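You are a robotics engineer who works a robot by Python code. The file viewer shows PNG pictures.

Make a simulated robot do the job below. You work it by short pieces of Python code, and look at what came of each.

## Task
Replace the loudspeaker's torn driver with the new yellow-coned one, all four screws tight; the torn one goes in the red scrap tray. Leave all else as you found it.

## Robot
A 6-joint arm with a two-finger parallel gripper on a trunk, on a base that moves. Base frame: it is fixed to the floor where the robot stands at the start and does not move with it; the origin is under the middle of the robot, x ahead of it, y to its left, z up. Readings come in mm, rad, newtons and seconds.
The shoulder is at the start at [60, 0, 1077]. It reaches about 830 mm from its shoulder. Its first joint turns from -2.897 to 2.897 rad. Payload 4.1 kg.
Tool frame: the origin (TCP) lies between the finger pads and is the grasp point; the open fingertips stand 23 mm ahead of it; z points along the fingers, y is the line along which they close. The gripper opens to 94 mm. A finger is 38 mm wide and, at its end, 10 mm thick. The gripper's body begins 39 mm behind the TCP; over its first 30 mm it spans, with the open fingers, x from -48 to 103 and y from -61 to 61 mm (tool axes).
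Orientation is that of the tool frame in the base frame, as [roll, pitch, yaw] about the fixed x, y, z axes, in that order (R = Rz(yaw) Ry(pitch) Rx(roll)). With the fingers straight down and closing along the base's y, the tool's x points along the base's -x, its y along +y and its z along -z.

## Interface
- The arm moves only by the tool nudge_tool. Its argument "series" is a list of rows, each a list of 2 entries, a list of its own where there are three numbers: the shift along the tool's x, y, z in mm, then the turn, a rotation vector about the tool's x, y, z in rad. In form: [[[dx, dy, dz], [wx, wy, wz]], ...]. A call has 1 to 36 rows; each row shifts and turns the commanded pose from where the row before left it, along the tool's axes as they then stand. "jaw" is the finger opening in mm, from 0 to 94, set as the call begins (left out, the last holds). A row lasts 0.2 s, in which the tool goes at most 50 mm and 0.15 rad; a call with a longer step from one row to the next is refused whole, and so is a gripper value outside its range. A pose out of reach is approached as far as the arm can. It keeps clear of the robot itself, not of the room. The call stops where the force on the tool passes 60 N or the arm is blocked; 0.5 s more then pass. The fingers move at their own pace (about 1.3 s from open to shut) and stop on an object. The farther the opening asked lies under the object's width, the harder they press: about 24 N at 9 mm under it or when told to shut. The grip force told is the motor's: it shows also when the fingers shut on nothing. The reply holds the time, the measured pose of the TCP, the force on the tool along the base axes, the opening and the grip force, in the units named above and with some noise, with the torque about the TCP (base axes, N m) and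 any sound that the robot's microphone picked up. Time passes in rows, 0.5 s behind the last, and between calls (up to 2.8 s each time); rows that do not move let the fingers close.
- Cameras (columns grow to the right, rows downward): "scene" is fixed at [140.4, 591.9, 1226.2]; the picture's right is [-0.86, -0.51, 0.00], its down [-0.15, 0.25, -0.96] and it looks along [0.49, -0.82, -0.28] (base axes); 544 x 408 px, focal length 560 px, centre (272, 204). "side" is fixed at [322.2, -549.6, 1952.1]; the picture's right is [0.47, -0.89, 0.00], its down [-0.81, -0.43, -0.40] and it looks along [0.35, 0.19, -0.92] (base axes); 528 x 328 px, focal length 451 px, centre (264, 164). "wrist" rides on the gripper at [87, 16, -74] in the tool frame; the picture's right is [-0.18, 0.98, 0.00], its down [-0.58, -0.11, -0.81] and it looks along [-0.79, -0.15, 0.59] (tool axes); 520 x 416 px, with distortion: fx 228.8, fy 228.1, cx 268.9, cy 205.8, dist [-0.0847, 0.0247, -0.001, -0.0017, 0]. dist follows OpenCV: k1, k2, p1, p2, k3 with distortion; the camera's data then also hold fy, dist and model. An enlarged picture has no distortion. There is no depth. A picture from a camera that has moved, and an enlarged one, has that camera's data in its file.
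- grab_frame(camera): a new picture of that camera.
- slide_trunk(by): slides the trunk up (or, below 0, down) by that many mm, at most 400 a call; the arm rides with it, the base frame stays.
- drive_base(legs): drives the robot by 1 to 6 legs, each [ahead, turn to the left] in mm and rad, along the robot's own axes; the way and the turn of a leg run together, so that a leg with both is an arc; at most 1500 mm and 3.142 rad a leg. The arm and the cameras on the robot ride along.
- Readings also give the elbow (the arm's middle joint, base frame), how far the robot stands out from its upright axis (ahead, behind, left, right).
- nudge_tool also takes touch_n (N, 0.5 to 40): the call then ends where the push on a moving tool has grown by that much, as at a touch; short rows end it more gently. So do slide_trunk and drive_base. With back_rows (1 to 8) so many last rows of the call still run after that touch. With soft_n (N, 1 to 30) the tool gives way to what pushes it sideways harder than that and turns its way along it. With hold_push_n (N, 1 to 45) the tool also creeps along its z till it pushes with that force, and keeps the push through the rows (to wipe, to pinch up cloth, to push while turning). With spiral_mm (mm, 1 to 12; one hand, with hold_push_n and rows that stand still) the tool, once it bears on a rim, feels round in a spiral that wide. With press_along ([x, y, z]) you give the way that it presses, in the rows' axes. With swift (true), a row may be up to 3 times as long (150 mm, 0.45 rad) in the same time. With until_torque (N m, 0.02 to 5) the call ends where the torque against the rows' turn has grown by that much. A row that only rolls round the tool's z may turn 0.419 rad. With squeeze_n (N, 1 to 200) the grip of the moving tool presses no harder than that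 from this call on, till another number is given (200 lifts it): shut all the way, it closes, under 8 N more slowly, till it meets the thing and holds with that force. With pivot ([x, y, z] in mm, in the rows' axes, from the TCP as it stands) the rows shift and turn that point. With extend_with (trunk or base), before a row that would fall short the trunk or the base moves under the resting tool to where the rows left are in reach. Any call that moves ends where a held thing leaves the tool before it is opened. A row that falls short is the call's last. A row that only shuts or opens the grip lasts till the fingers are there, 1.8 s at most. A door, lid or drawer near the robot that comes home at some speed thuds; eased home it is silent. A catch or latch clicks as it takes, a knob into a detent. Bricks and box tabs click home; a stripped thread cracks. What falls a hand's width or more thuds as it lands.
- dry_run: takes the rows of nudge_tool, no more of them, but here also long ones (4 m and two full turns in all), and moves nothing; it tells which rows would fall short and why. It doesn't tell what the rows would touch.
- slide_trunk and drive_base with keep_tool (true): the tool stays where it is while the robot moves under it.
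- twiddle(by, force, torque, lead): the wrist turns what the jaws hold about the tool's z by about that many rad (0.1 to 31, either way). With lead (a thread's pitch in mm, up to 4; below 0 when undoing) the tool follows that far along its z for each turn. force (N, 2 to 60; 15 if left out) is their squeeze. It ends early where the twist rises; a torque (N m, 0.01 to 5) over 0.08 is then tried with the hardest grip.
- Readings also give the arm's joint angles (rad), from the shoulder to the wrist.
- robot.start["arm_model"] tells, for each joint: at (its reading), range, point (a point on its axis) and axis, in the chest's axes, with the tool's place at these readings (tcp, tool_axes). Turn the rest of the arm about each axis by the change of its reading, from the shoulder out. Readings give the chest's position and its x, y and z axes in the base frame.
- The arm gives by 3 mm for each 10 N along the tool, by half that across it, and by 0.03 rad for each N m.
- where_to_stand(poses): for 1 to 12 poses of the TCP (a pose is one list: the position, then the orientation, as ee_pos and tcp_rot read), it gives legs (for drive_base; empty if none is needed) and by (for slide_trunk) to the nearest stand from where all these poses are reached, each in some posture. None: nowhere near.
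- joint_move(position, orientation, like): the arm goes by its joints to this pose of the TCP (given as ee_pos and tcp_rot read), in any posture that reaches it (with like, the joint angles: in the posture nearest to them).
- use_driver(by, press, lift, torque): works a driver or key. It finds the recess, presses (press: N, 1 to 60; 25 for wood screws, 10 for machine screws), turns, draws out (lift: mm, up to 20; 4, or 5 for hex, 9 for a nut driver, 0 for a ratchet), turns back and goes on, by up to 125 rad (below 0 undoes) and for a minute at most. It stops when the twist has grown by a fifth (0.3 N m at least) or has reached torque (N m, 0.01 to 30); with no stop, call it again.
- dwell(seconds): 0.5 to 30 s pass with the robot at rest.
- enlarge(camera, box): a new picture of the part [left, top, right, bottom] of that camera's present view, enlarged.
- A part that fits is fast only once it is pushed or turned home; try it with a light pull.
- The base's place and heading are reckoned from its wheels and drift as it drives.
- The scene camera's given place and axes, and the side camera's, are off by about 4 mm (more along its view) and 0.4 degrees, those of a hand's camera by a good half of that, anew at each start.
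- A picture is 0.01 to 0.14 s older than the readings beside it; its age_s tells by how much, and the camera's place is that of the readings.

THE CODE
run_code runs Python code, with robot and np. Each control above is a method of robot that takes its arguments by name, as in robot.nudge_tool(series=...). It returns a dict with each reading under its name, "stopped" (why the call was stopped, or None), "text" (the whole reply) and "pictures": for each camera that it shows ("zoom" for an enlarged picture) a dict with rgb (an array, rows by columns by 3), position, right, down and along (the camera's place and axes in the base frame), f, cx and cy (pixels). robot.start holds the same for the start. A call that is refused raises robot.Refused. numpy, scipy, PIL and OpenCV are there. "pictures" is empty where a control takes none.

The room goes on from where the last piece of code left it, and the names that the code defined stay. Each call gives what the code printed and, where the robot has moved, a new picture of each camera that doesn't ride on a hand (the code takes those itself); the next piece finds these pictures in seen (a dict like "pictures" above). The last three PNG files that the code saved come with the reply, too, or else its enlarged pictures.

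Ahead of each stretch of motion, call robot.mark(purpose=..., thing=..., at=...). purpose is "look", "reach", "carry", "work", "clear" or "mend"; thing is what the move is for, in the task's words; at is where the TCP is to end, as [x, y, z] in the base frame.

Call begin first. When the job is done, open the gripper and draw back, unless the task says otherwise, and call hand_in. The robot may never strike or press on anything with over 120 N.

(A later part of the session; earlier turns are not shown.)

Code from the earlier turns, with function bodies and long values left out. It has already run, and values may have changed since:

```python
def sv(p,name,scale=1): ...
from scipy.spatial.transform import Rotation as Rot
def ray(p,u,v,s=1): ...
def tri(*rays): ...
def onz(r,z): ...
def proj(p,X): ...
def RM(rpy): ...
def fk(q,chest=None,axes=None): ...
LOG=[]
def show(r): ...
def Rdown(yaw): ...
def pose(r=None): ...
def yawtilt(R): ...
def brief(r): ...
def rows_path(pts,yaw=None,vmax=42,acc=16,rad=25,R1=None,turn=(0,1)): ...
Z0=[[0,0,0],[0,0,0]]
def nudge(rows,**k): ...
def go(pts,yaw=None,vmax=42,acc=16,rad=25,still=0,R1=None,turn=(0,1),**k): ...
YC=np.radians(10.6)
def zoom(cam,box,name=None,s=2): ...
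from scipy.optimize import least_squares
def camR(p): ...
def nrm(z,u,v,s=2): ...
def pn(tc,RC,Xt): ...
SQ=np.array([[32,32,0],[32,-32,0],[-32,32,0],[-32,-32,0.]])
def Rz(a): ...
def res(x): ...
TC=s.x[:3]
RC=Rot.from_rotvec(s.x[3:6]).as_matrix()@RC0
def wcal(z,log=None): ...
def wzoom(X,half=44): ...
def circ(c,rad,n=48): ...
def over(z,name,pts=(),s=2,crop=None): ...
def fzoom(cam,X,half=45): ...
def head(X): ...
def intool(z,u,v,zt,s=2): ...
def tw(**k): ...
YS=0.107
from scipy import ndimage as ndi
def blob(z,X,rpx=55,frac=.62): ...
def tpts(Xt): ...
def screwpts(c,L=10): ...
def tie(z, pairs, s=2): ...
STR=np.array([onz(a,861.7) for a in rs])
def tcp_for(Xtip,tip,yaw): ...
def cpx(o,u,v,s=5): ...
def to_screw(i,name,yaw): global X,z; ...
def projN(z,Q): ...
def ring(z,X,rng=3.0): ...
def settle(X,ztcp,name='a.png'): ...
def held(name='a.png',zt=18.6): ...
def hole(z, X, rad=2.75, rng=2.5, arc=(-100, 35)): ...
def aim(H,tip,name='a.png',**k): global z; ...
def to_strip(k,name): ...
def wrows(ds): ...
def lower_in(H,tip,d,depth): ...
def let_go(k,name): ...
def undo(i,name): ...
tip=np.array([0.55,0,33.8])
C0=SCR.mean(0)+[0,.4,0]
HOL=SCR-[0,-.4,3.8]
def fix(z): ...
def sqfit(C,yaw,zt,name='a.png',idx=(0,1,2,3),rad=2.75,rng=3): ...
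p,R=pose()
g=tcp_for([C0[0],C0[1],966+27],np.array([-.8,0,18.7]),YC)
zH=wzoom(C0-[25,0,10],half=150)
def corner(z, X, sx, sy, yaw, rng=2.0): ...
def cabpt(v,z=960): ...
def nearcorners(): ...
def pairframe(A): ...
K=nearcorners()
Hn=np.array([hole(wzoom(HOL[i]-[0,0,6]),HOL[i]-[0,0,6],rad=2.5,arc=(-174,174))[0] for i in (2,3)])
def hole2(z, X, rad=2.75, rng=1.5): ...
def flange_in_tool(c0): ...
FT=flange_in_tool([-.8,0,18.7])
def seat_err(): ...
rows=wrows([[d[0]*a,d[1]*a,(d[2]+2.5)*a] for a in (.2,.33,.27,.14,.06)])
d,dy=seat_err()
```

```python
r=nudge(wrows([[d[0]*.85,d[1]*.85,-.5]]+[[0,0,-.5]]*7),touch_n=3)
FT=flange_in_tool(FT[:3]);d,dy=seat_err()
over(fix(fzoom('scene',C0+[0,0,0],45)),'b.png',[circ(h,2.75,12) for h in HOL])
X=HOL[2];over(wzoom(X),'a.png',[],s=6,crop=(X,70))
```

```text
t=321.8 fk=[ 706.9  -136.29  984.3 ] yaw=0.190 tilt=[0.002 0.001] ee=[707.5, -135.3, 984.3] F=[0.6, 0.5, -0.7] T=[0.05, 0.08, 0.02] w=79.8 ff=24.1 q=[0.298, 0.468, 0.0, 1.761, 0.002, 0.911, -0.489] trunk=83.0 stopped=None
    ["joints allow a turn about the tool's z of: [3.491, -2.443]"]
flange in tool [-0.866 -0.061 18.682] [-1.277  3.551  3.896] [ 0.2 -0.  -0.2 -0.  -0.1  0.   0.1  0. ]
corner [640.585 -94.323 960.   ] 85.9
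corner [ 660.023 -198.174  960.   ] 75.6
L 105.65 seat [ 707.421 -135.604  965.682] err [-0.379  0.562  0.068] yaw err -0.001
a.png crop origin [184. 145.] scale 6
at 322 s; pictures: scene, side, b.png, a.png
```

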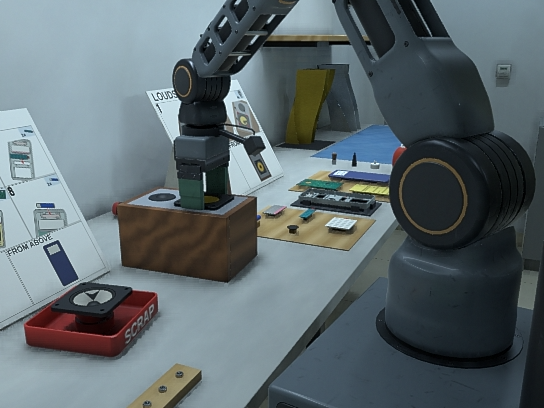

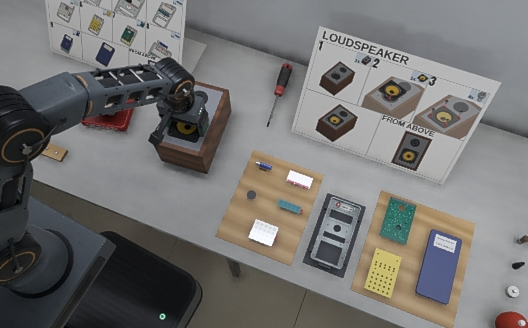

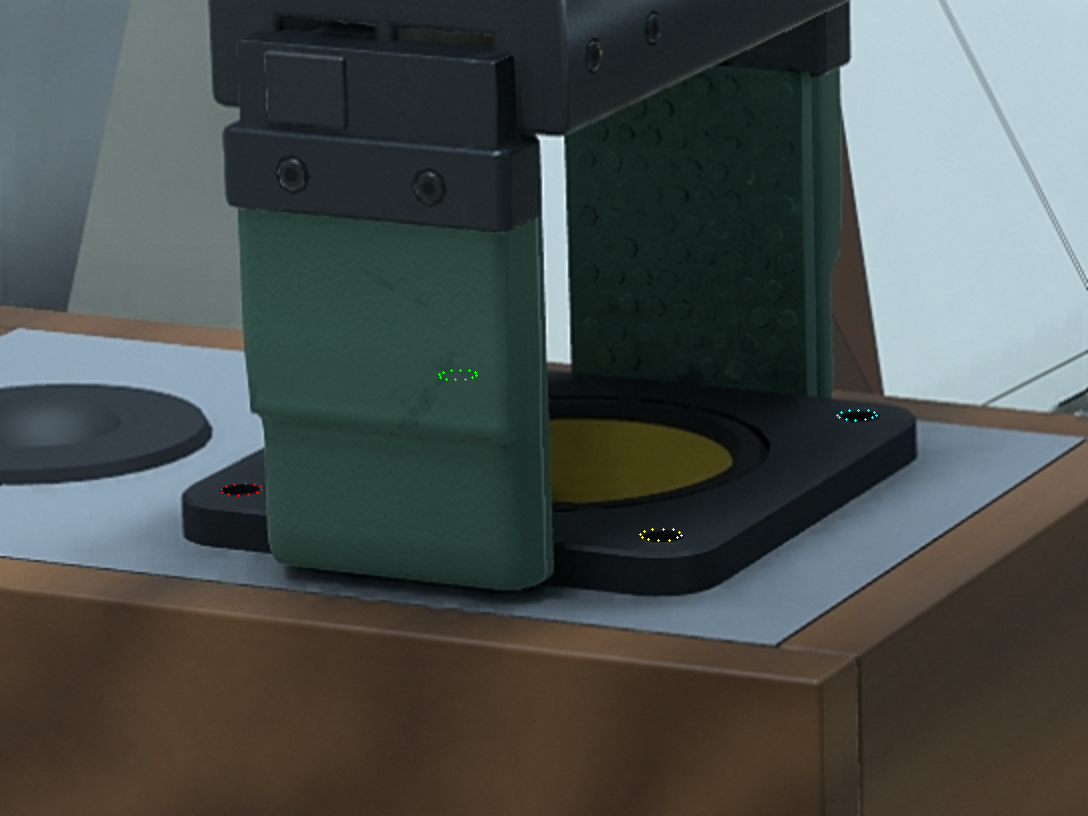

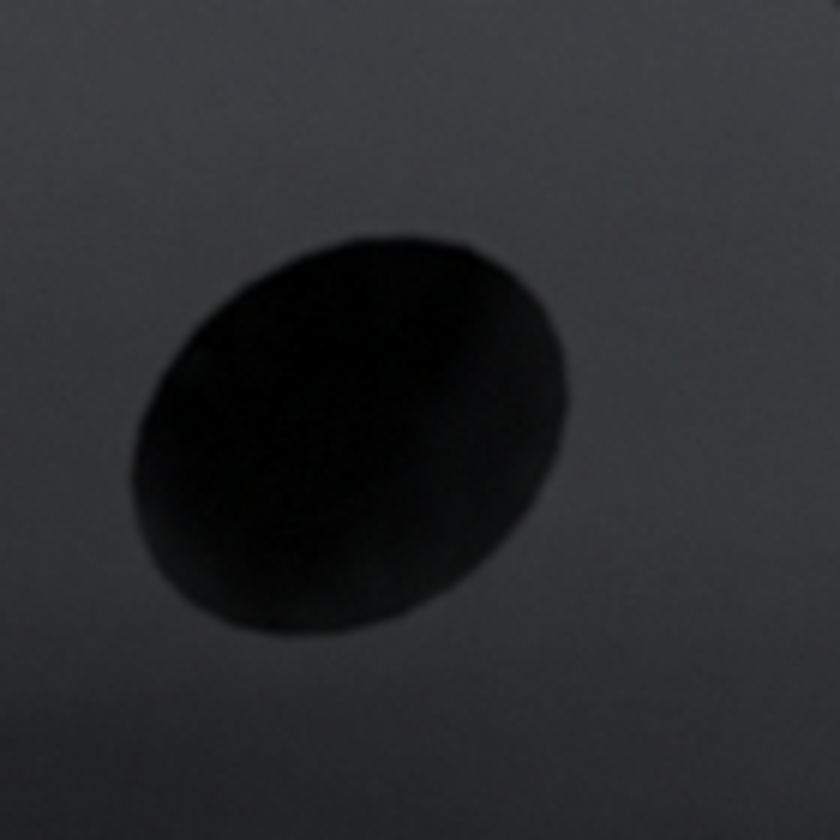

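```python
r=nudge(wrows([[-0.35,0.42,0]]))
d,dy=seat_err()
```

```text
t=322.1 fk=[ 707.49 -136.47  984.41] yaw=0.188 tilt=[0.003 0.001] ee=[707.6, -135.3, 984.3] F=[-1.2, 0.3, 5.1] T=[0.23, 0.28, 0.05] w=79.8 ff=24.1 q=[0.298, 0.469, 0.0, 1.759, 0.002, 0.911, -0.487] trunk=83.0 stopped=None
    ["joints allow a turn about the tool's z of: [3.491, -2.443]"]
corner [641.205 -94.403 960.   ] 85.9
corner [ 660.543 -198.354  960.   ] 77.6
L 105.73 seat [ 707.978 -135.791  965.756] err [-0.429  0.564  0.025] yaw err -0.0001
at 322 s; pictures: scene, side, 221_zoom.png, 222_zoom.png
```

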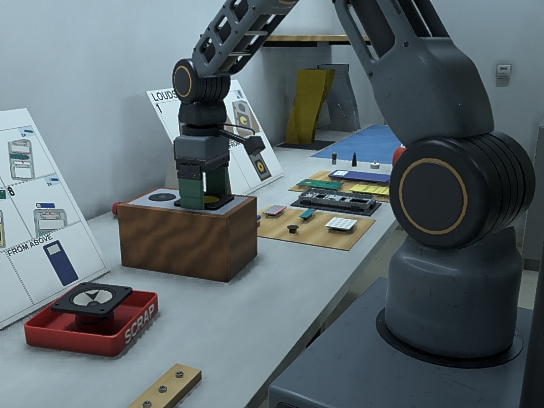

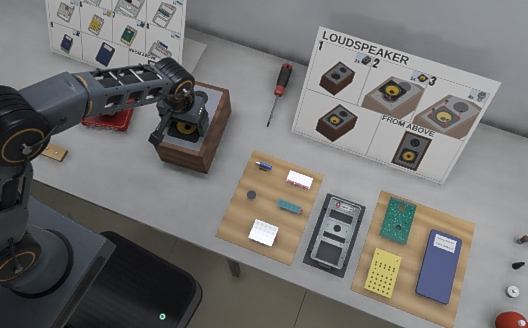

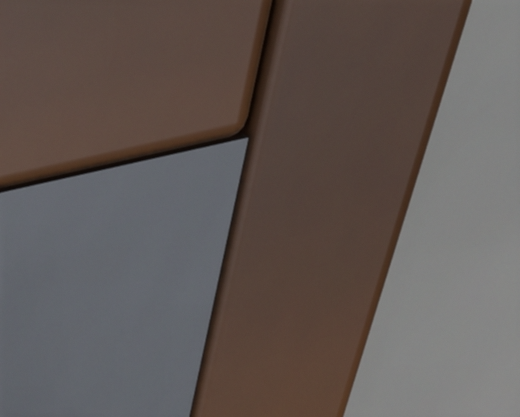

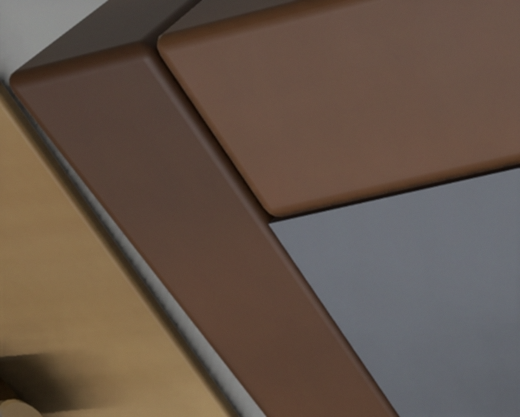

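```python
r=nudge(wrows([[0,0,0.9],[0,0,0.9]])+[Z0])
d,dy=seat_err()
over(fix(fzoom('scene',C0+[0,0,0],45)),'b.png',[circ(h,2.75,12) for h in HOL],s=1)
```

```text
t=322.8 fk=[ 706.61 -136.01  984.29] yaw=0.188 tilt=[-0.  0.] ee=[707.5, -135.0, 984.3] F=[0.2, 0.8, -2.7] T=[-0.03, 0.01, 0.01] w=79.8 ff=23.9 q=[0.297, 0.468, 0.0, 1.761, 0.0, 0.913, -0.485] trunk=83.0 stopped=None
    ["joints allow a turn about the tool's z of: [3.491, -2.443]"]
corner [640.425 -94.263 960.   ] 87.1
corner [ 659.663 -198.114  960.   ] 76.5
L 105.62 seat [ 707.191 -135.655  965.648] err [-0.278  0.253  0.036] yaw err -0.001
at 323 s; pictures: scene, side, b.png
```

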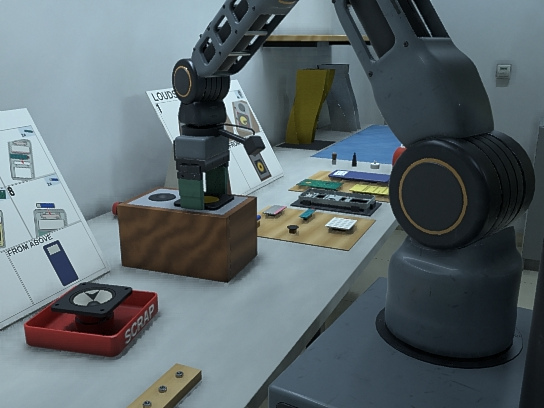

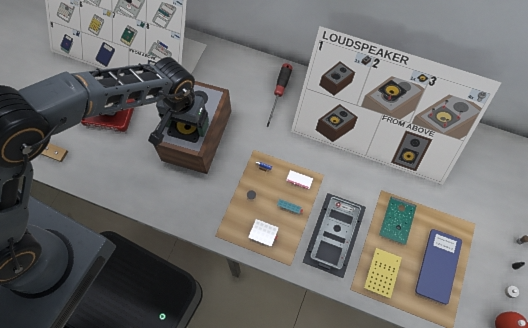

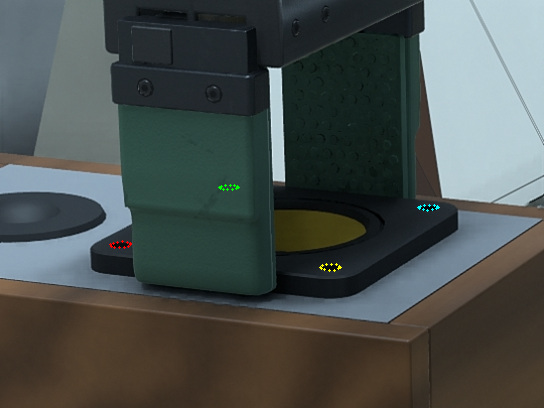

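```python
r=nudge(wrows([[-0.25,0.2,0.1]]))
d,dy=seat_err()
over(fix(fzoom('scene',C0+[0,0,0],45)),'b.png',[circ(h,2.75,12) for h in HOL],s=1)
```

```text
t=323.4 fk=[ 705.36 -135.63  985.45] yaw=0.188 tilt=[-0.001  0.   ] ee=[705.1, -134.7, 985.3] F=[0.6, 1.1, -3.2] T=[0.0, -0.03, -0.02] w=79.8 ff=23.9 q=[0.297, 0.463, 0.0, 1.765, 0.0, 0.915, -0.485] trunk=83.0 stopped=None
    ["joints allow a turn about the tool's z of: [3.491, -2.443]"]
corner [640.565 -94.203 960.   ] 80.6
corner [ 659.823 -198.134  960.   ] 73.7
L 105.7 seat [ 707.319 -135.626  965.72 ] err [ 1.123 -0.108 -1.042] yaw err -0.001
at 323 s; pictures: scene, side, b.png
```

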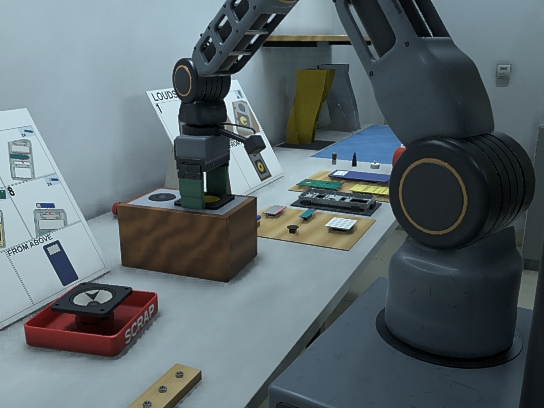

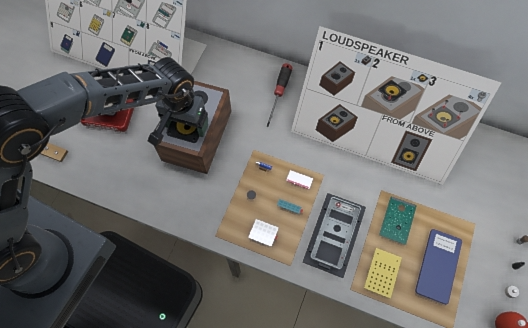

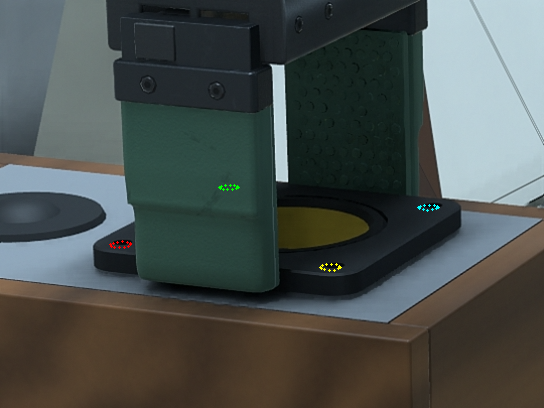

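```python
r=nudge(wrows([[0.9,-0.1,-0.2],[0,0,-0.6]]))
d,dy=seat_err()
over(fix(fzoom('scene',C0+[0,0,0],45)),'b.png',[circ(h,2.75,12) for h in HOL],s=1)
```

```text
t=323.9 fk=[ 706.87 -136.09  984.41] yaw=0.188 tilt=[-0.001  0.   ] ee=[706.9, -134.2, 983.5] F=[-0.3, 0.2, -1.4] T=[0.04, -0.03, -0.01] w=79.8 ff=23.8 q=[0.297, 0.469, 0.0, 1.759, 0.0, 0.915, -0.485] trunk=83.0 stopped=None
    ["joints allow a turn about the tool's z of: [3.491, -2.443]"]
corner [640.225 -94.163 960.   ] 86.6
corner [ 659.523 -198.134  960.   ] 78.9
L 105.75 seat [ 706.977 -135.584  965.767] err [-0.726  0.395  0.04 ] yaw err -0.0007
at 324 s; pictures: scene, side, b.png
```

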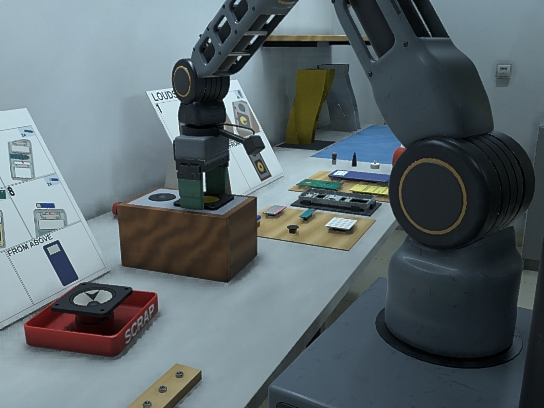

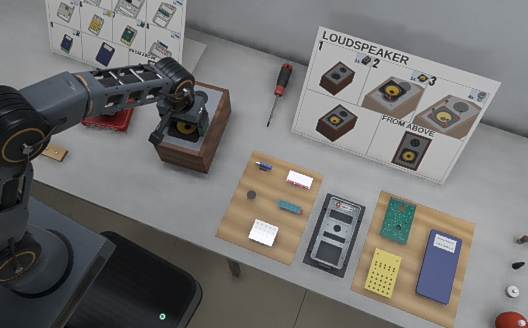

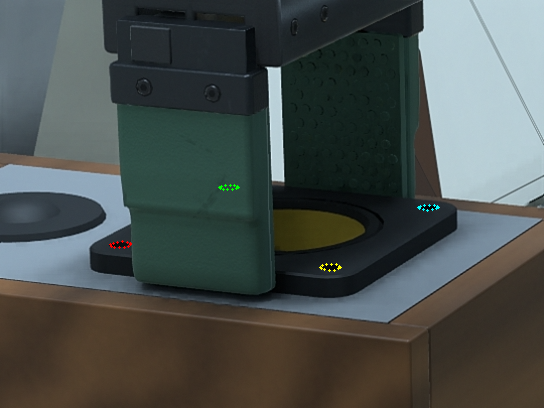

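```python
r=nudge(wrows([[-0.42,0.16,0]]))
d,dy=seat_err()
over(fix(fzoom('scene',C0+[0,0,0],45)),'b.png',[circ(h,2.75,12) for h in HOL],s=1)
```

```text
t=324.5 fk=[ 705.95 -135.81  984.99] yaw=0.188 tilt=[ 0.002 -0.001] ee=[707.0, -134.3, 983.9] F=[0.5, 0.7, -3.2] T=[-0.01, -0.02, 0.02] w=79.8 ff=23.8 q=[0.297, 0.464, 0.0, 1.765, 0.0, 0.911, -0.485] trunk=83.0 stopped=None
    ["joints allow a turn about the tool's z of: [3.491, -2.443]"]
corner [640.985 -94.183 960.   ] 86.7
corner [ 660.423 -198.694  960.   ] 71.0
L 106.3 seat [ 707.629 -135.807  966.28 ] err [ 0.789 -0.092 -0.025] yaw err -0.0003
at 324 s; pictures: scene, side, b.png
```

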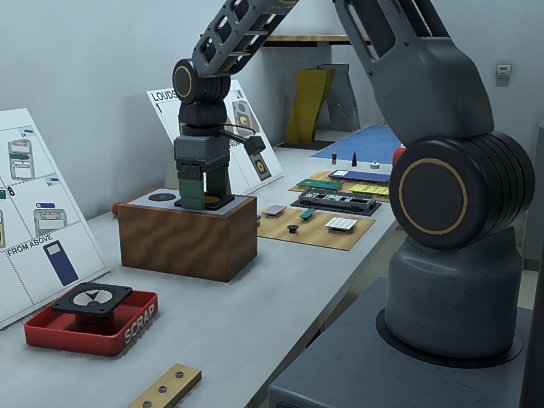

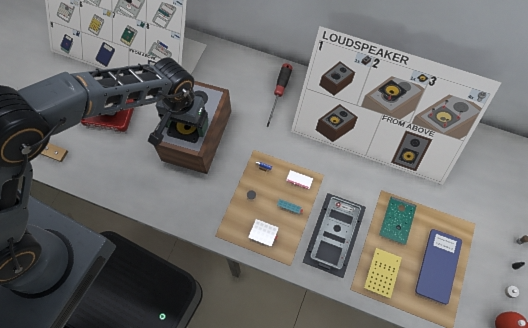

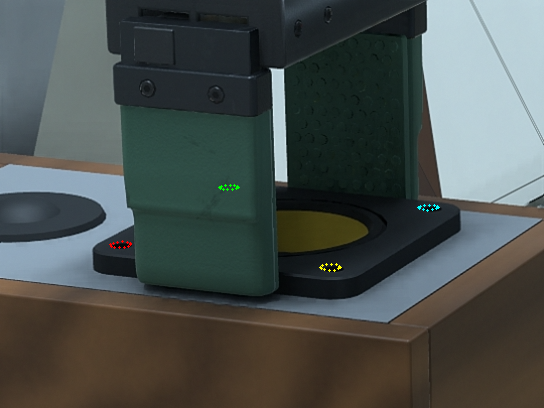

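```python
def qrow(dq):
    q=np.array(LOG[-1]['joint angles']);p,R=fk(q);p2,R2=fk(q+np.array(dq))
    return [(R.T@(p2-p)).tolist(),Rot.from_matrix(R.T@R2).as_rotvec().tolist()],p,R,p2,R2
row,p,R,p2,R2=qrow([-0.0003,-0.0003,0,0.0007,0,-0.0053,0.0003])
print(row,p2+R2@FT[:3]-p-R@FT[:3])
r=nudge([row])
d,dy=seat_err()
over(fix(fzoom('scene',C0+[0,0,0],45)),'b.png',[circ(h,2.75,12) for h in HOL],s=1)
```

```text
[[-0.6991486439308922, -0.21188010166062085, 0.06146880266691324], [0.0022828943057075705, -0.004335734226915615, -1.3368823319677414e-07]] [ 0.814 -0.104 -0.056]
t=324.8 fk=[ 707.2  -136.19  984.7 ] yaw=0.188 tilt=[-0.  0.] ee=[707.9, -133.6, 984.6] F=[0.6, -0.1, -2.4] T=[0.01, -0.01, 0.01] w=79.8 ff=24.2 q=[0.297, 0.469, 0.0, 1.758, 0.0, 0.915, -0.485] trunk=83.0 stopped=None
    ["joints allow a turn about the tool's z of: [3.491, -2.443]"]
corner [640.705 -94.303 960.   ] 88.1
corner [ 660.043 -198.534  960.   ] 77.5
L 106.01 seat [ 707.398 -135.837  966.009] err [-0.661  0.251 -0.007] yaw err -0.0008
at 325 s; pictures: scene, side, b.png
```

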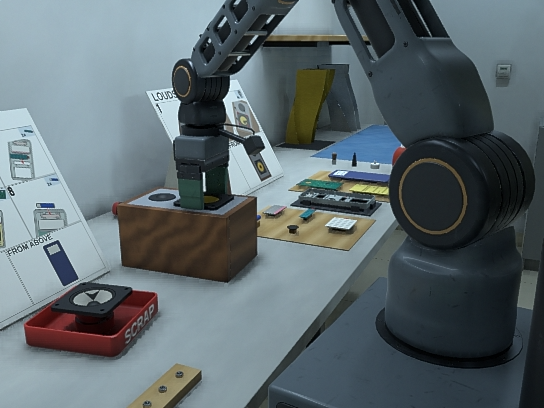

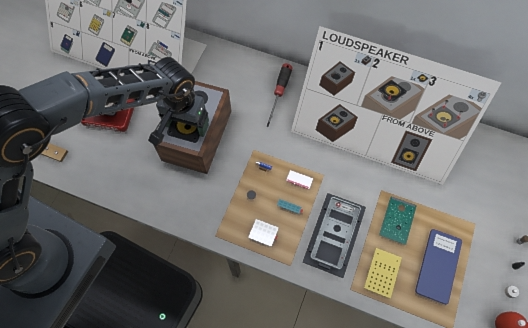

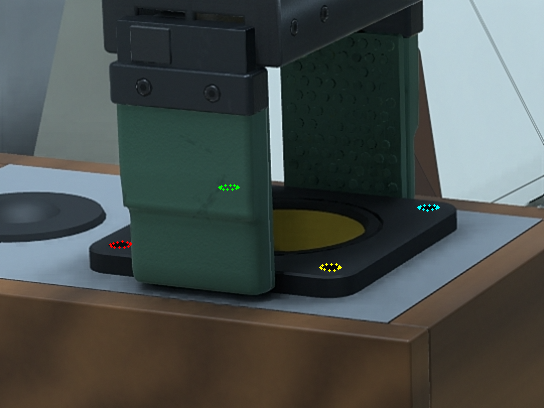

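```python
for k in range(3):
    u=d[:2]/np.hypot(*d[:2])
    r=nudge(wrows([[u[0]*.17,u[1]*.17,-0.05]]))
    d,dy=seat_err()
    if np.hypot(*d[:2])<.35 or d[:2]@u<0: break
over(fix(fzoom('scene',C0+[0,0,0],45)),'b.png',[circ(h,2.75,12) for h in HOL],s=1)
```

```text
t=325.1 fk=[ 706.87 -136.09  984.41] yaw=0.188 tilt=[-0.001  0.   ] ee=[707.8, -133.7, 984.5] F=[0.0, -1.4, -2.6] T=[0.04, -0.01, -0.01] w=79.8 ff=23.6 q=[0.297, 0.469, 0.0, 1.759, 0.0, 0.915, -0.485] trunk=83.0 stopped=None
    ["joints allow a turn about the tool's z of: [3.491, -2.443]"]
corner [640.225 -94.223 960.   ] 84.4
corner [ 659.543 -198.254  960.   ] 72.2
L 105.81 seat [ 706.967 -135.664  965.824] err [-0.736  0.315  0.098] yaw err -0.0006
t=325.4 fk=[ 706.87 -136.09  984.41] yaw=0.188 tilt=[-0.001  0.   ] ee=[707.8, -133.7, 984.5] F=[0.5, -0.5, -2.7] T=[0.01, 0.02, -0.04] w=79.8 ff=24.1 q=[0.297, 0.469, 0.0, 1.759, 0.0, 0.915, -0.485] trunk=83.0 stopped=None
    ["joints allow a turn about the tool's z of: [3.491, -2.443]"]
corner [640.225 -94.223 960.   ] 80.7
corner [ 659.543 -198.254  960.   ] 76.3
L 105.81 seat [ 706.967 -135.664  965.824] err [-0.736  0.315  0.098] yaw err -0.0006
t=325.7 fk=[ 706.87 -136.09  984.41] yaw=0.188 tilt=[-0.001  0.   ] ee=[707.8, -133.7, 984.5] F=[0.2, 0.1, -2.8] T=[0.0, -0.02, -0.02] w=79.8 ff=24.3 q=[0.297, 0.469, 0.0, 1.759, 0.0, 0.915, -0.485] trunk=83.0 stopped=None
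    ["joints allow a turn about the tool's z of: [3.491, -2.443]"]
corner [640.225 -94.223 960.   ] 80.8
corner [ 659.523 -198.254  960.   ] 78.2
L 105.81 seat [ 706.96  -135.675  965.821] err [-0.743  0.304  0.094] yaw err -0.0008
at 326 s; pictures: scene, side, b.png
```

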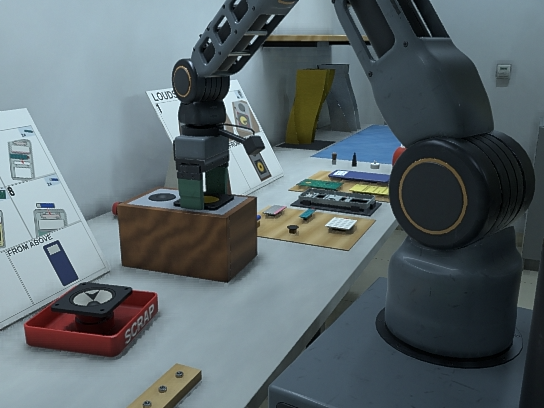

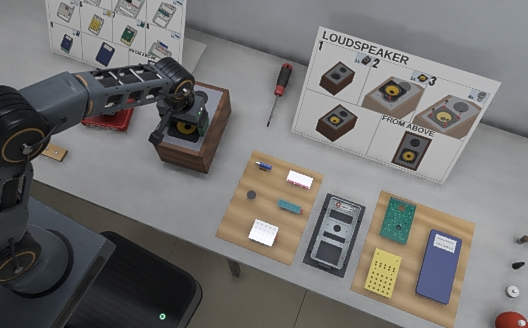

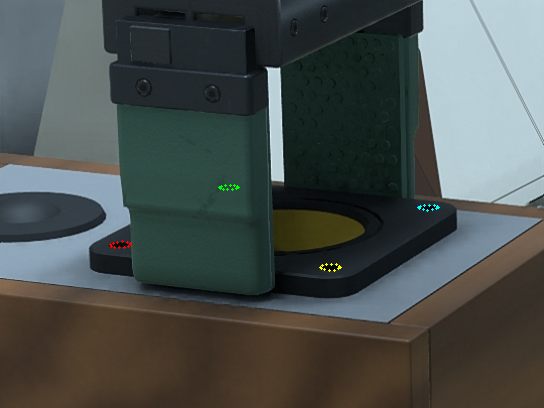

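```python
robot.mark(purpose='clear',thing='new yellow-coned driver',at=[707,-136,1020])
r=nudge(wrows([[-0.3,0.12,-0.1]])+[Z0],jaw=94)
FT=flange_in_tool(FT[:3]);d,dy=seat_err()
over(fix(fzoom('scene',C0+[0,0,0],45)),'b.png',[circ(h,2.75,12) for h in HOL],s=2)
```

```text
t=326.7 fk=[ 707.26 -136.35  984.65] yaw=0.187 tilt=[0.008 0.005] ee=[707.7, -133.8, 984.5] F=[0.0, -0.2, 0.0] T=[-0.01, -0.01, -0.01] w=93.7 ff=0.0 q=[0.3, 0.466, 0.0, 1.763, 0.009, 0.906, -0.492] trunk=83.0 stopped=None
    ["joints allow a turn about the tool's z of: [3.491, -2.443]"]
flange in tool [-1.315 -0.022 18.695] [1.2   9.001 4.92 ] [ 0.1 -0.1 -0.1  0.  -0.   0.   0.  -0. ]
corner [640.885 -94.243 960.   ] 84.6
corner [ 660.123 -198.494  960.   ] 77.6
L 106.01 seat [ 707.537 -135.842  966.011] err [-1.18   0.196  0.044] yaw err 0.0008
at 327 s; pictures: scene, side, b.png
```

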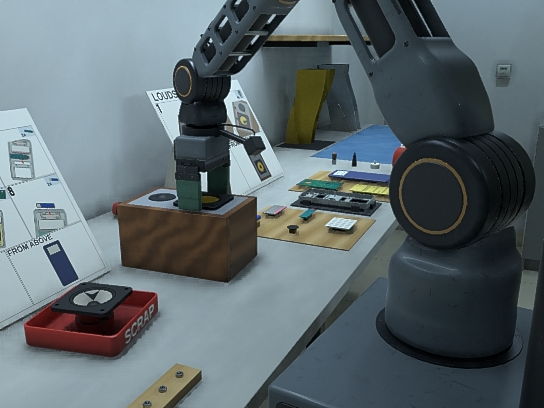

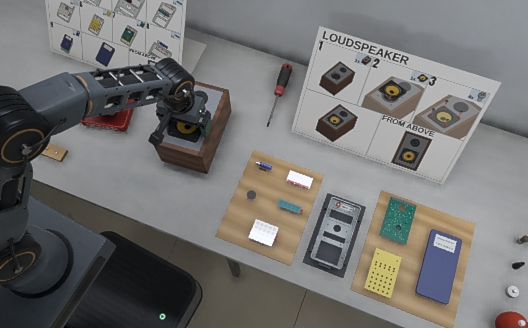

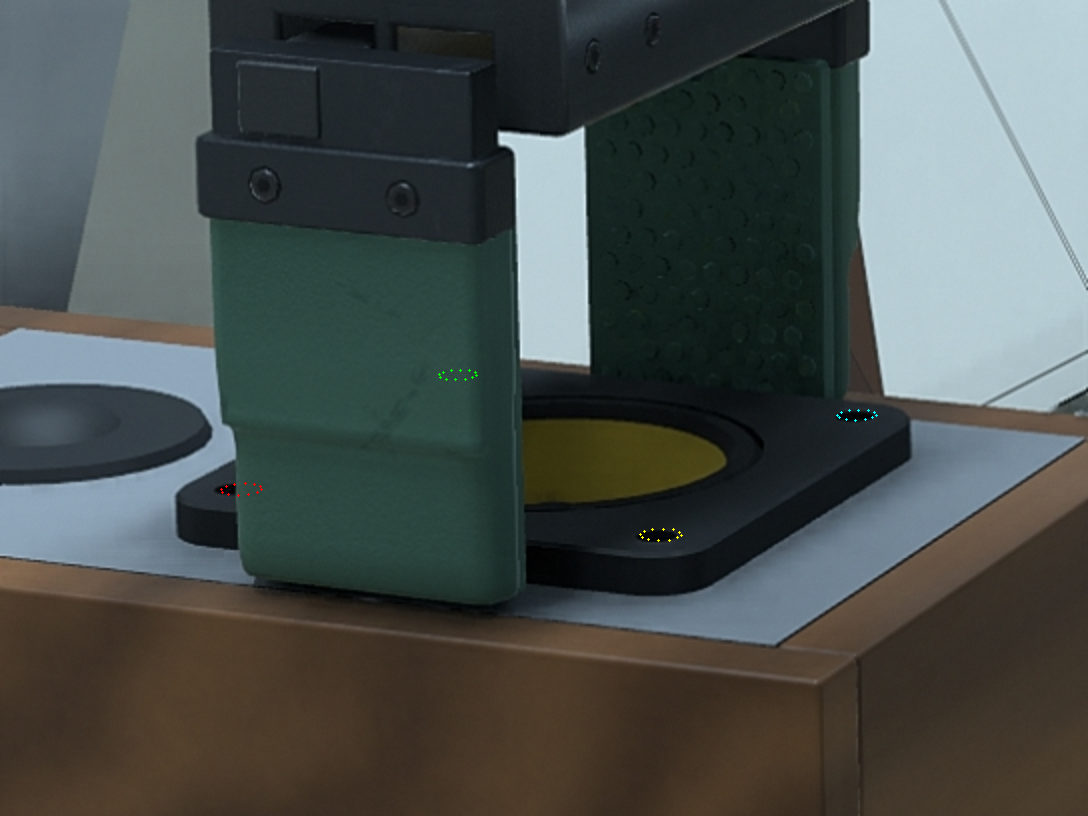

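```python
robot.mark(purpose='mend',thing='new yellow-coned driver',at=[706,-136,985])
r=nudge([Z0],jaw=0)
r=nudge(wrows([[-0.4,0,4.0]])+[Z0])
FT=flange_in_tool(FT[:3]);d,dy=seat_err()
over(fix(fzoom('scene',C0+[0,0,0],45)),'b.png',[circ(h+[0,0,-d[2]],2.75,12) for h in HOL],s=1)
```

```text
t=328.0 fk=[ 707.09 -136.29  983.72] yaw=0.187 tilt=[0.006 0.005] ee=[707.7, -133.7, 984.4] F=[0.4, 0.2, 1.0] T=[0.0, -0.01, 0.02] w=79.7 ff=23.7 q=[0.3, 0.468, 0.0, 1.763, 0.009, 0.906, -0.492] trunk=83.0 stopped=None
    ['mean force: [0.03, 0.04, 0.11]', "joints allow a turn about the tool's z of: [3.491, -2.443]"]
t=328.6 fk=[ 706.28 -135.07  987.29] yaw=0.187 tilt=[0.006 0.005] ee=[706.1, -133.9, 987.0] F=[-0.3, -0.9, -2.1] T=[-0.02, -0.02, 0.02] w=79.7 ff=23.6 q=[0.298, 0.459, 0.0, 1.765, 0.009, 0.913, -0.49] trunk=83.0 stopped=None
    ["joints allow a turn about the tool's z of: [3.491, -2.443]"]
flange in tool [-1.269 -0.052 18.608] [1.043 9.014 2.441] [ 0.2 -0.1 -0.2 -0.  -0.1  0.   0.1  0. ]
corner [640.465 -94.123 960.   ] 80.3
corner [ 659.603 -197.994  960.   ] 78.2
L 105.62 seat [ 707.194 -135.582  965.641] err [-0.464 -0.794 -3.055] yaw err -0.002
at 329 s; pictures: scene, side, b.png
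```

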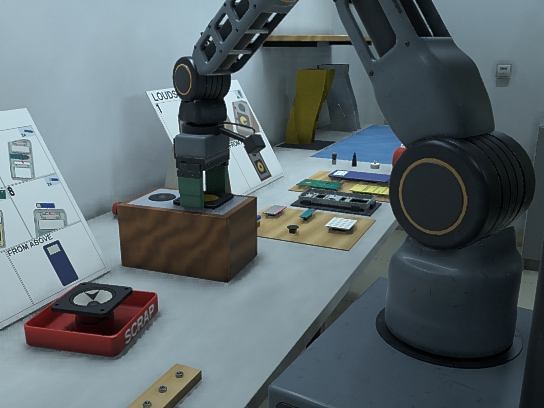

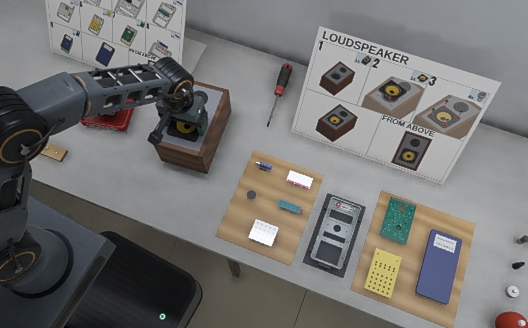

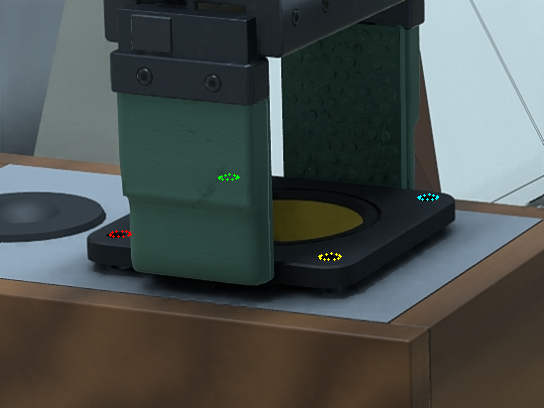

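```python
r=nudge(wrows([[d[0],d[1],d[2]-0.1]])+[Z0])
d,dy=seat_err()
over(fix(fzoom('scene',C0+[0,0,0],45)),'b.png',[circ(h,2.75,12) for h in HOL],s=1)
```

```text
t=329.0 fk=[ 705.47 -136.76  984.13] yaw=0.189 tilt=[0.006 0.006] ee=[707.1, -136.8, 984.8] F=[-0.1, 0.4, -3.2] T=[0.01, -0.02, 0.01] w=79.7 ff=24.2 q=[0.302, 0.464, 0.0, 1.768, 0.009, 0.906, -0.496] trunk=83.0 stopped=None
    ["joints allow a turn about the tool's z of: [3.491, -2.443]"]
corner [640.225 -94.003 960.   ] 83.5
corner [ 659.583 -197.834  960.   ] 76.8
L 105.62 seat [ 707.043 -135.314  965.652] err [0.21  1.154 0.126] yaw err -0.0018
at 329 s; pictures: scene, side, b.png
```

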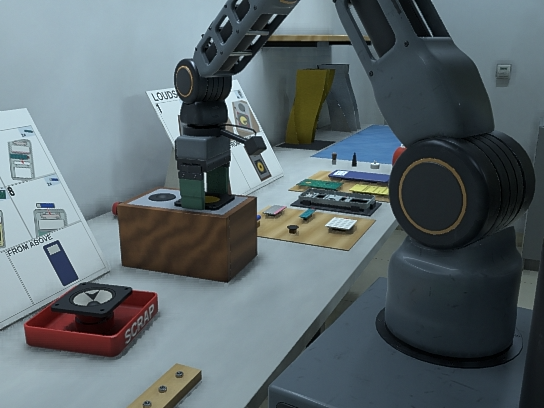

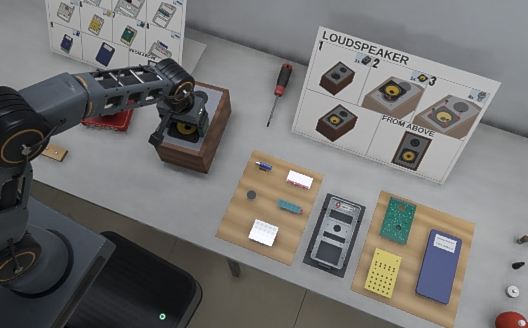

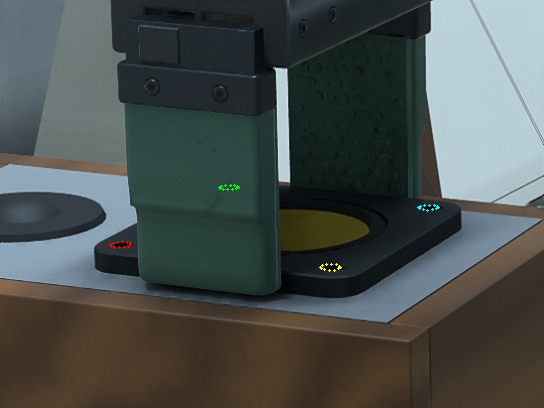

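```python
r=nudge(wrows([[0.3,0.55,-0.1]])+[Z0])
d,dy=seat_err()
over(fix(fzoom('scene',C0+[0,0,0],45)),'b.png',[circ(h,2.75,12) for h in HOL],s=1)
```

```text
t=329.5 fk=[ 706.35 -135.1   984.13] yaw=0.189 tilt=[0.007 0.005] ee=[707.0, -135.4, 984.1] F=[0.3, -0.1, -3.8] T=[0.0, 0.0, 0.02] w=79.7 ff=24.0 q=[0.298, 0.464, 0.0, 1.768, 0.009, 0.904, -0.492] trunk=83.0 stopped=None
    ["joints allow a turn about the tool's z of: [3.491, -2.443]"]
corner [640.765 -93.823 960.   ] 88.8
corner [ 660.083 -197.574  960.   ] 69.5
L 105.53 seat [ 707.593 -135.119  965.574] err [-0.153 -0.297  0.044] yaw err -0.002
at 330 s; pictures: scene, side, b.png
```

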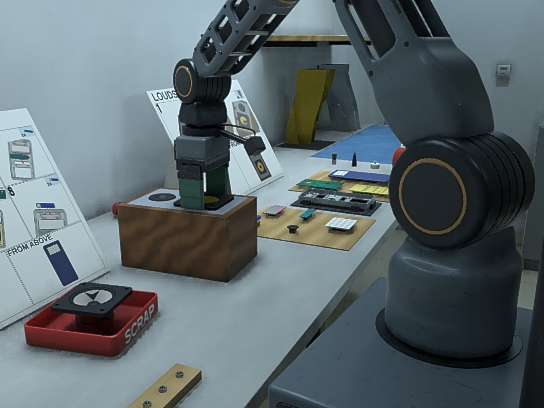

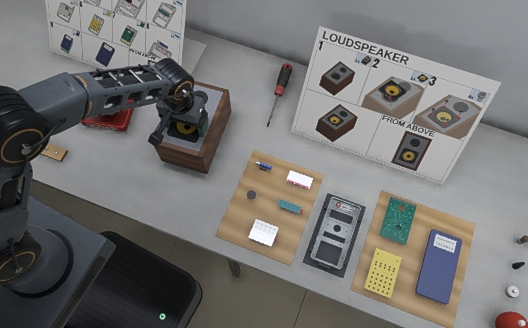

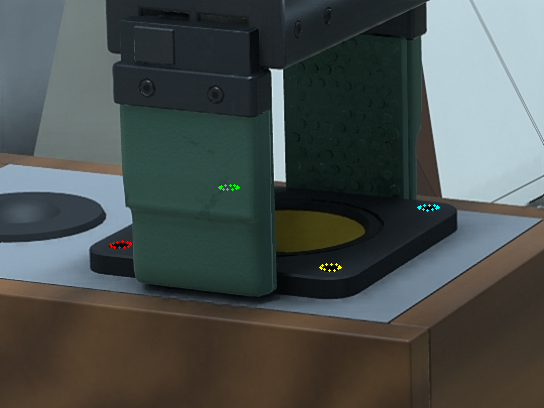

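```python
robot.mark(purpose='clear',thing='new yellow-coned driver',at=[706,-135,1010])
r=nudge([Z0],jaw=94)
FT=flange_in_tool(FT[:3]);d,dy=seat_err()
over(fix(fzoom('scene',C0+[0,0,0],45)),'b.png',[circ(h,2.75,12) for h in HOL],s=2)
```

```text
t=330.3 fk=[ 706.44 -135.13  985.16] yaw=0.189 tilt=[0.006 0.005] ee=[706.3, -133.6, 986.0] F=[0.2, 0.0, -0.8] T=[-0.03, -0.04, 0.01] w=93.9 ff=0.3 q=[0.298, 0.463, 0.0, 1.766, 0.009, 0.908, -0.492] trunk=83.0 stopped=None
    ['mean force: [0.29, 0.08, -1.36]', "joints allow a turn about the tool's z of: [3.491, -2.443]"]
flange in tool [-1.191 -0.025 19.628] [2.703 5.304 2.572] [ 0.3  0.1 -0.6 -0.3 -0.1 -0.2  0.2  0.3]
corner [640.705 -93.723 960.   ] 78.1
corner [ 660.003 -197.434  960.   ] 76.1
L 105.49 seat [ 707.537 -135.009  965.529] err [-0.207 -0.186 -0.016] yaw err -0.002
at 330 s; pictures: scene, side, b.png
```

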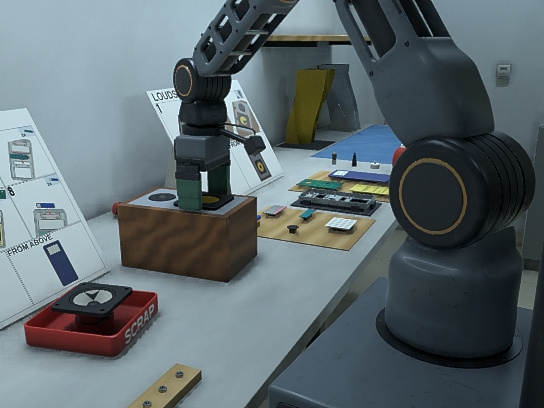

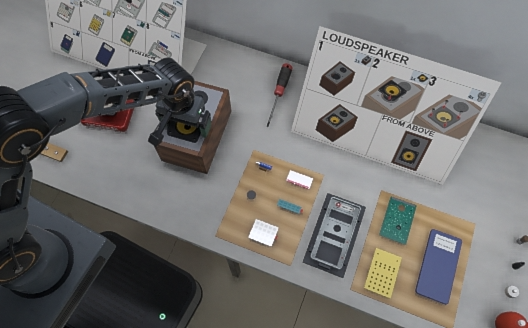

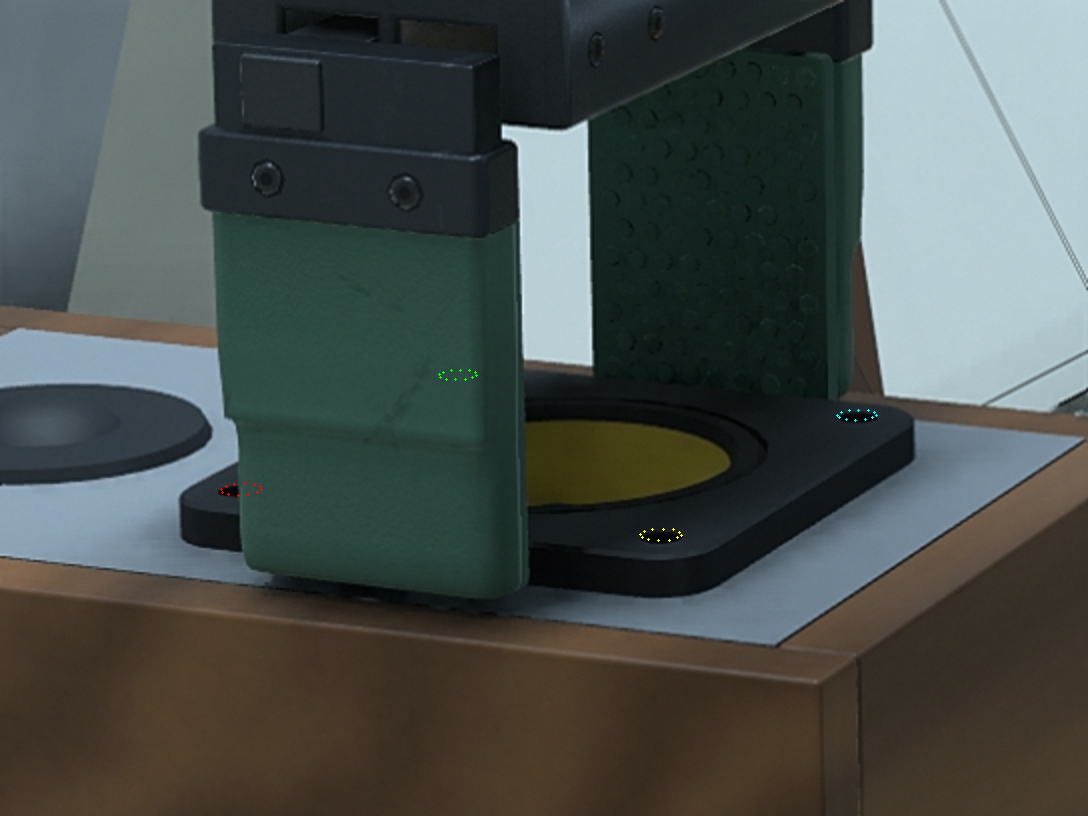

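```python
p,R=pose();go([p+[0,0,24]],acc=24)
def fetch(k,name):
    global X
    X=STR[k]+[0,0,3.7];p,R=pose()
    robot.mark(purpose='reach',thing=name,at=[round(X[0]),round(X[1]),885])
    pts=([[p[0],p[1],1026]] if p[2]<1005 else [])+[[590,10,1018],[X[0],X[1],935],[X[0],X[1],892]]
    go(pts,yaw=YS,jaw=18,rad=30,turn=(0.05,0.9))
    return settle(X,885.7)
Xs,e,dz=fetch(0,'first screw')
over(fix(fzoom('side',C0-[0,0,10],44)),'b.png',[circ(h,2.75,12) for h in HOL])
```

```text
t=331.2 fk=[ 705.79 -134.89 1007.18] yaw=0.189 tilt=[ 0.003 -0.007] ee=[706.8, -134.5, 1007.4] F=[0.1, -0.4, -0.7] T=[-0.02, 0.02, 0.01] w=93.9 ff=0.1 q=[0.293, 0.426, 0.0, 1.749, -0.007, 0.962, -0.478] trunk=83.0 stopped=None
    ["joints allow a turn about the tool's z of: [3.491, -2.443]"]
t=334.2 fk=[515.26 168.71 895.19] yaw=0.107 tilt=[-0.007 -0.003] ee=[515.0, 169.7, 895.8] F=[-0.1, 0.9, -0.2] T=[0.0, -0.03, 0.01] w=18.5 ff=0.1 q=[-0.595, 0.309, 0.0, 2.4, 0.003, 0.44, 0.485] trunk=83.0 stopped=None
    ["joints allow a turn about the tool's z of: [2.443, -3.491]"]
ring [513.997 168.96  865.4  ] 0.71
t=335.2 fk=[514.29 169.85 885.26] yaw=0.107 tilt=[0.001 0.002] ee=[514.9, 171.2, 885.4] F=[-0.3, 1.0, -0.1] T=[0.02, 0.05, 0.02] w=18.5 ff=0.1 q=[-0.6, 0.339, 0.0, 2.405, 0.003, 0.396, 0.49] trunk=83.0 stopped=None
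    ["joints allow a turn about the tool's z of: [2.443, -3.491]"]
ring [514.187 169.08  865.4  ] 0.94 in tool [ 0.208 -0.792 19.855]
a.png crop origin [161. 112.] scale 4
at 335 s; pictures: scene, side, a.png, b.png
```

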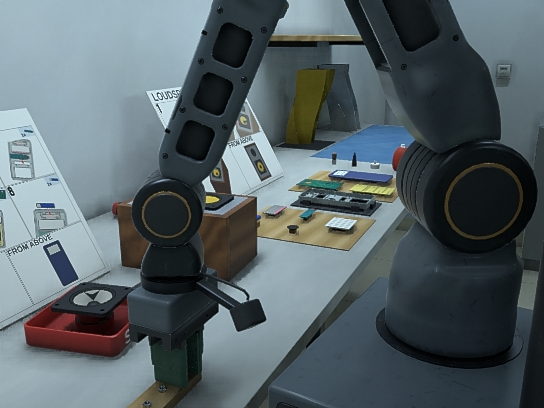

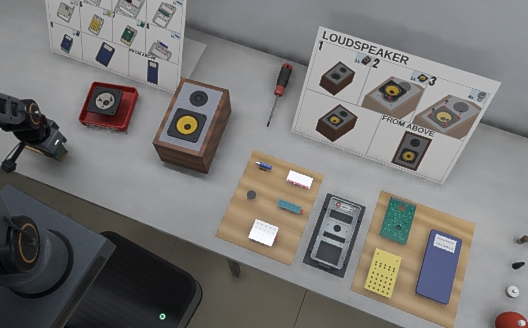

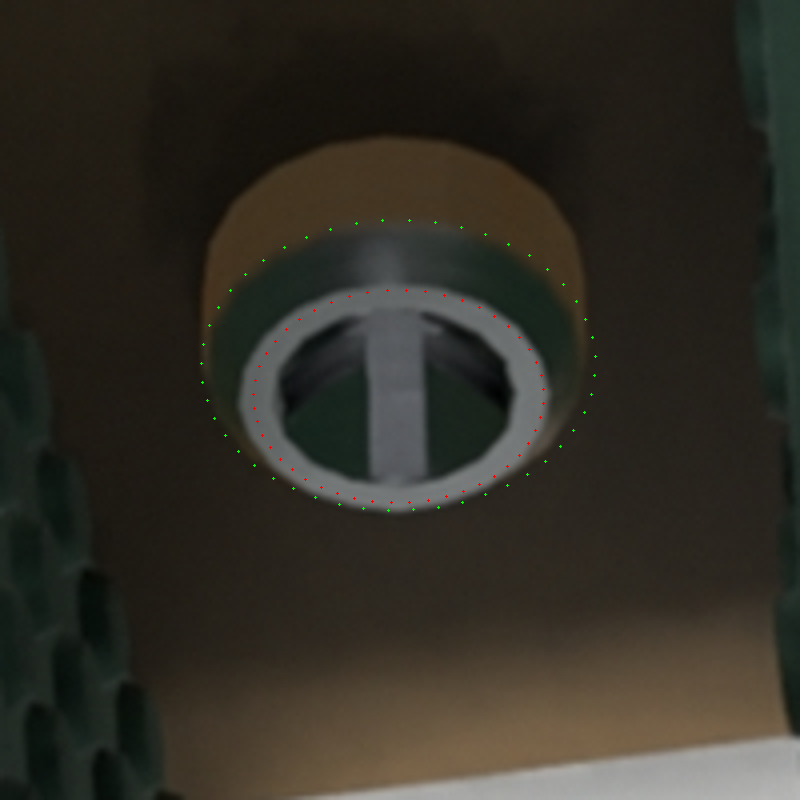

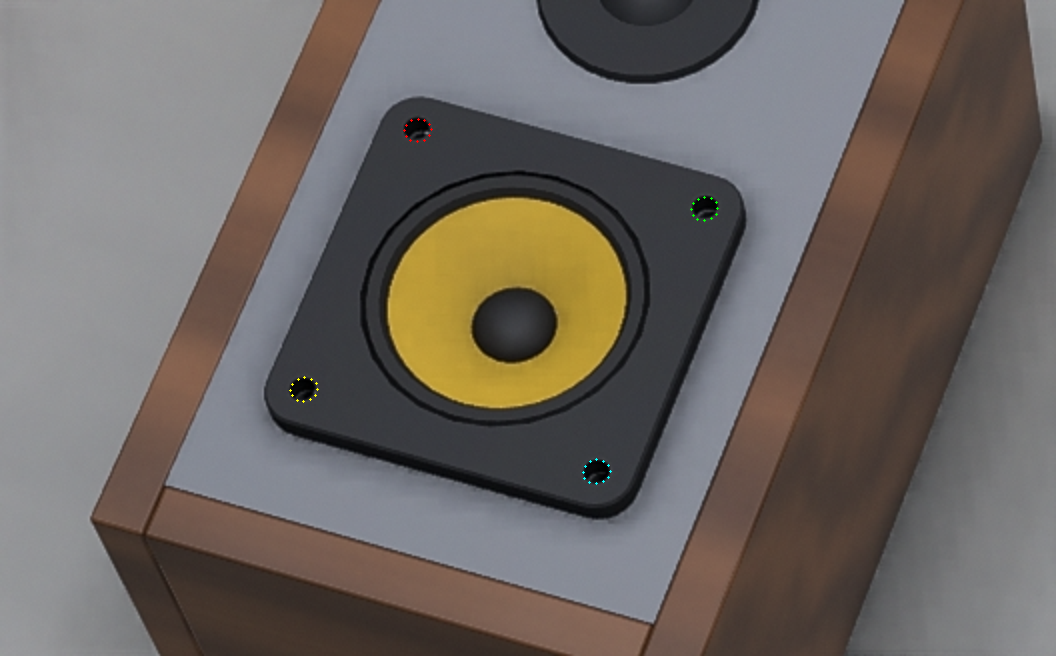

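```python
def bring(i,name,e):
    global tip
    nudge([Z0],jaw=0)
    robot.mark(purpose='carry',thing=name,at=[round(HOL[i,0]),round(HOL[i,1]),993])
    tip=np.array([e[0],0,e[2]+13.7]);p,R=pose();g=tcp_for(HOL[i]+[0,0,7],tip,YC)
    go([[p[0],p[1],940],[585,20,1026],[g[0],g[1],1034],g],yaw=YC,rad=26,turn=(0.1,0.9))
    c=held('c.png',zt=e[2]);tip=np.array([c[0],0,c[2]+13.7])
    return aim(HOL[i],tip,rng=3.2)
Hh,d=bring(3,'first screw',e)
```

```text
t=336.2 fk=[514.46 169.6  885.26] yaw=0.106 tilt=[0.001 0.002] ee=[514.9, 170.9, 885.4] F=[0.5, -0.6, 0.1] T=[0.02, 0.03, -0.02] w=7.8 ff=23.8 q=[-0.599, 0.339, 0.0, 2.405, 0.003, 0.396, 0.49] trunk=83.0 stopped=None
    ['mean force: [0.25, -0.52, 0.15]', "joints allow a turn about the tool's z of: [2.443, -3.491]"]
t=339.4 fk=[ 681.24 -173.12 1004.63] yaw=0.182 tilt=[0.007 0.002] ee=[682.4, -171.6, 1003.7] F=[0.3, 0.7, -0.4] T=[0.01, -0.04, 0.02] w=7.8 ff=24.3 q=[0.394, 0.401, 0.0, 1.796, 0.005, 0.939, -0.579] trunk=83.0 stopped=None
    ["joints allow a turn about the tool's z of: [3.491, -2.443]"]
head in tool [ 0.074 -0.18  19.855] 0.61
c.png crop origin [159. 111.] scale 4
hole [ 681.841 -172.879  966.025] 0.45 tip->hole [ 0.443  0.202 -5.051]
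a.png crop origin [149. 115.] scale 4
at 339 s; pictures: scene, side, c.png, a.png
```

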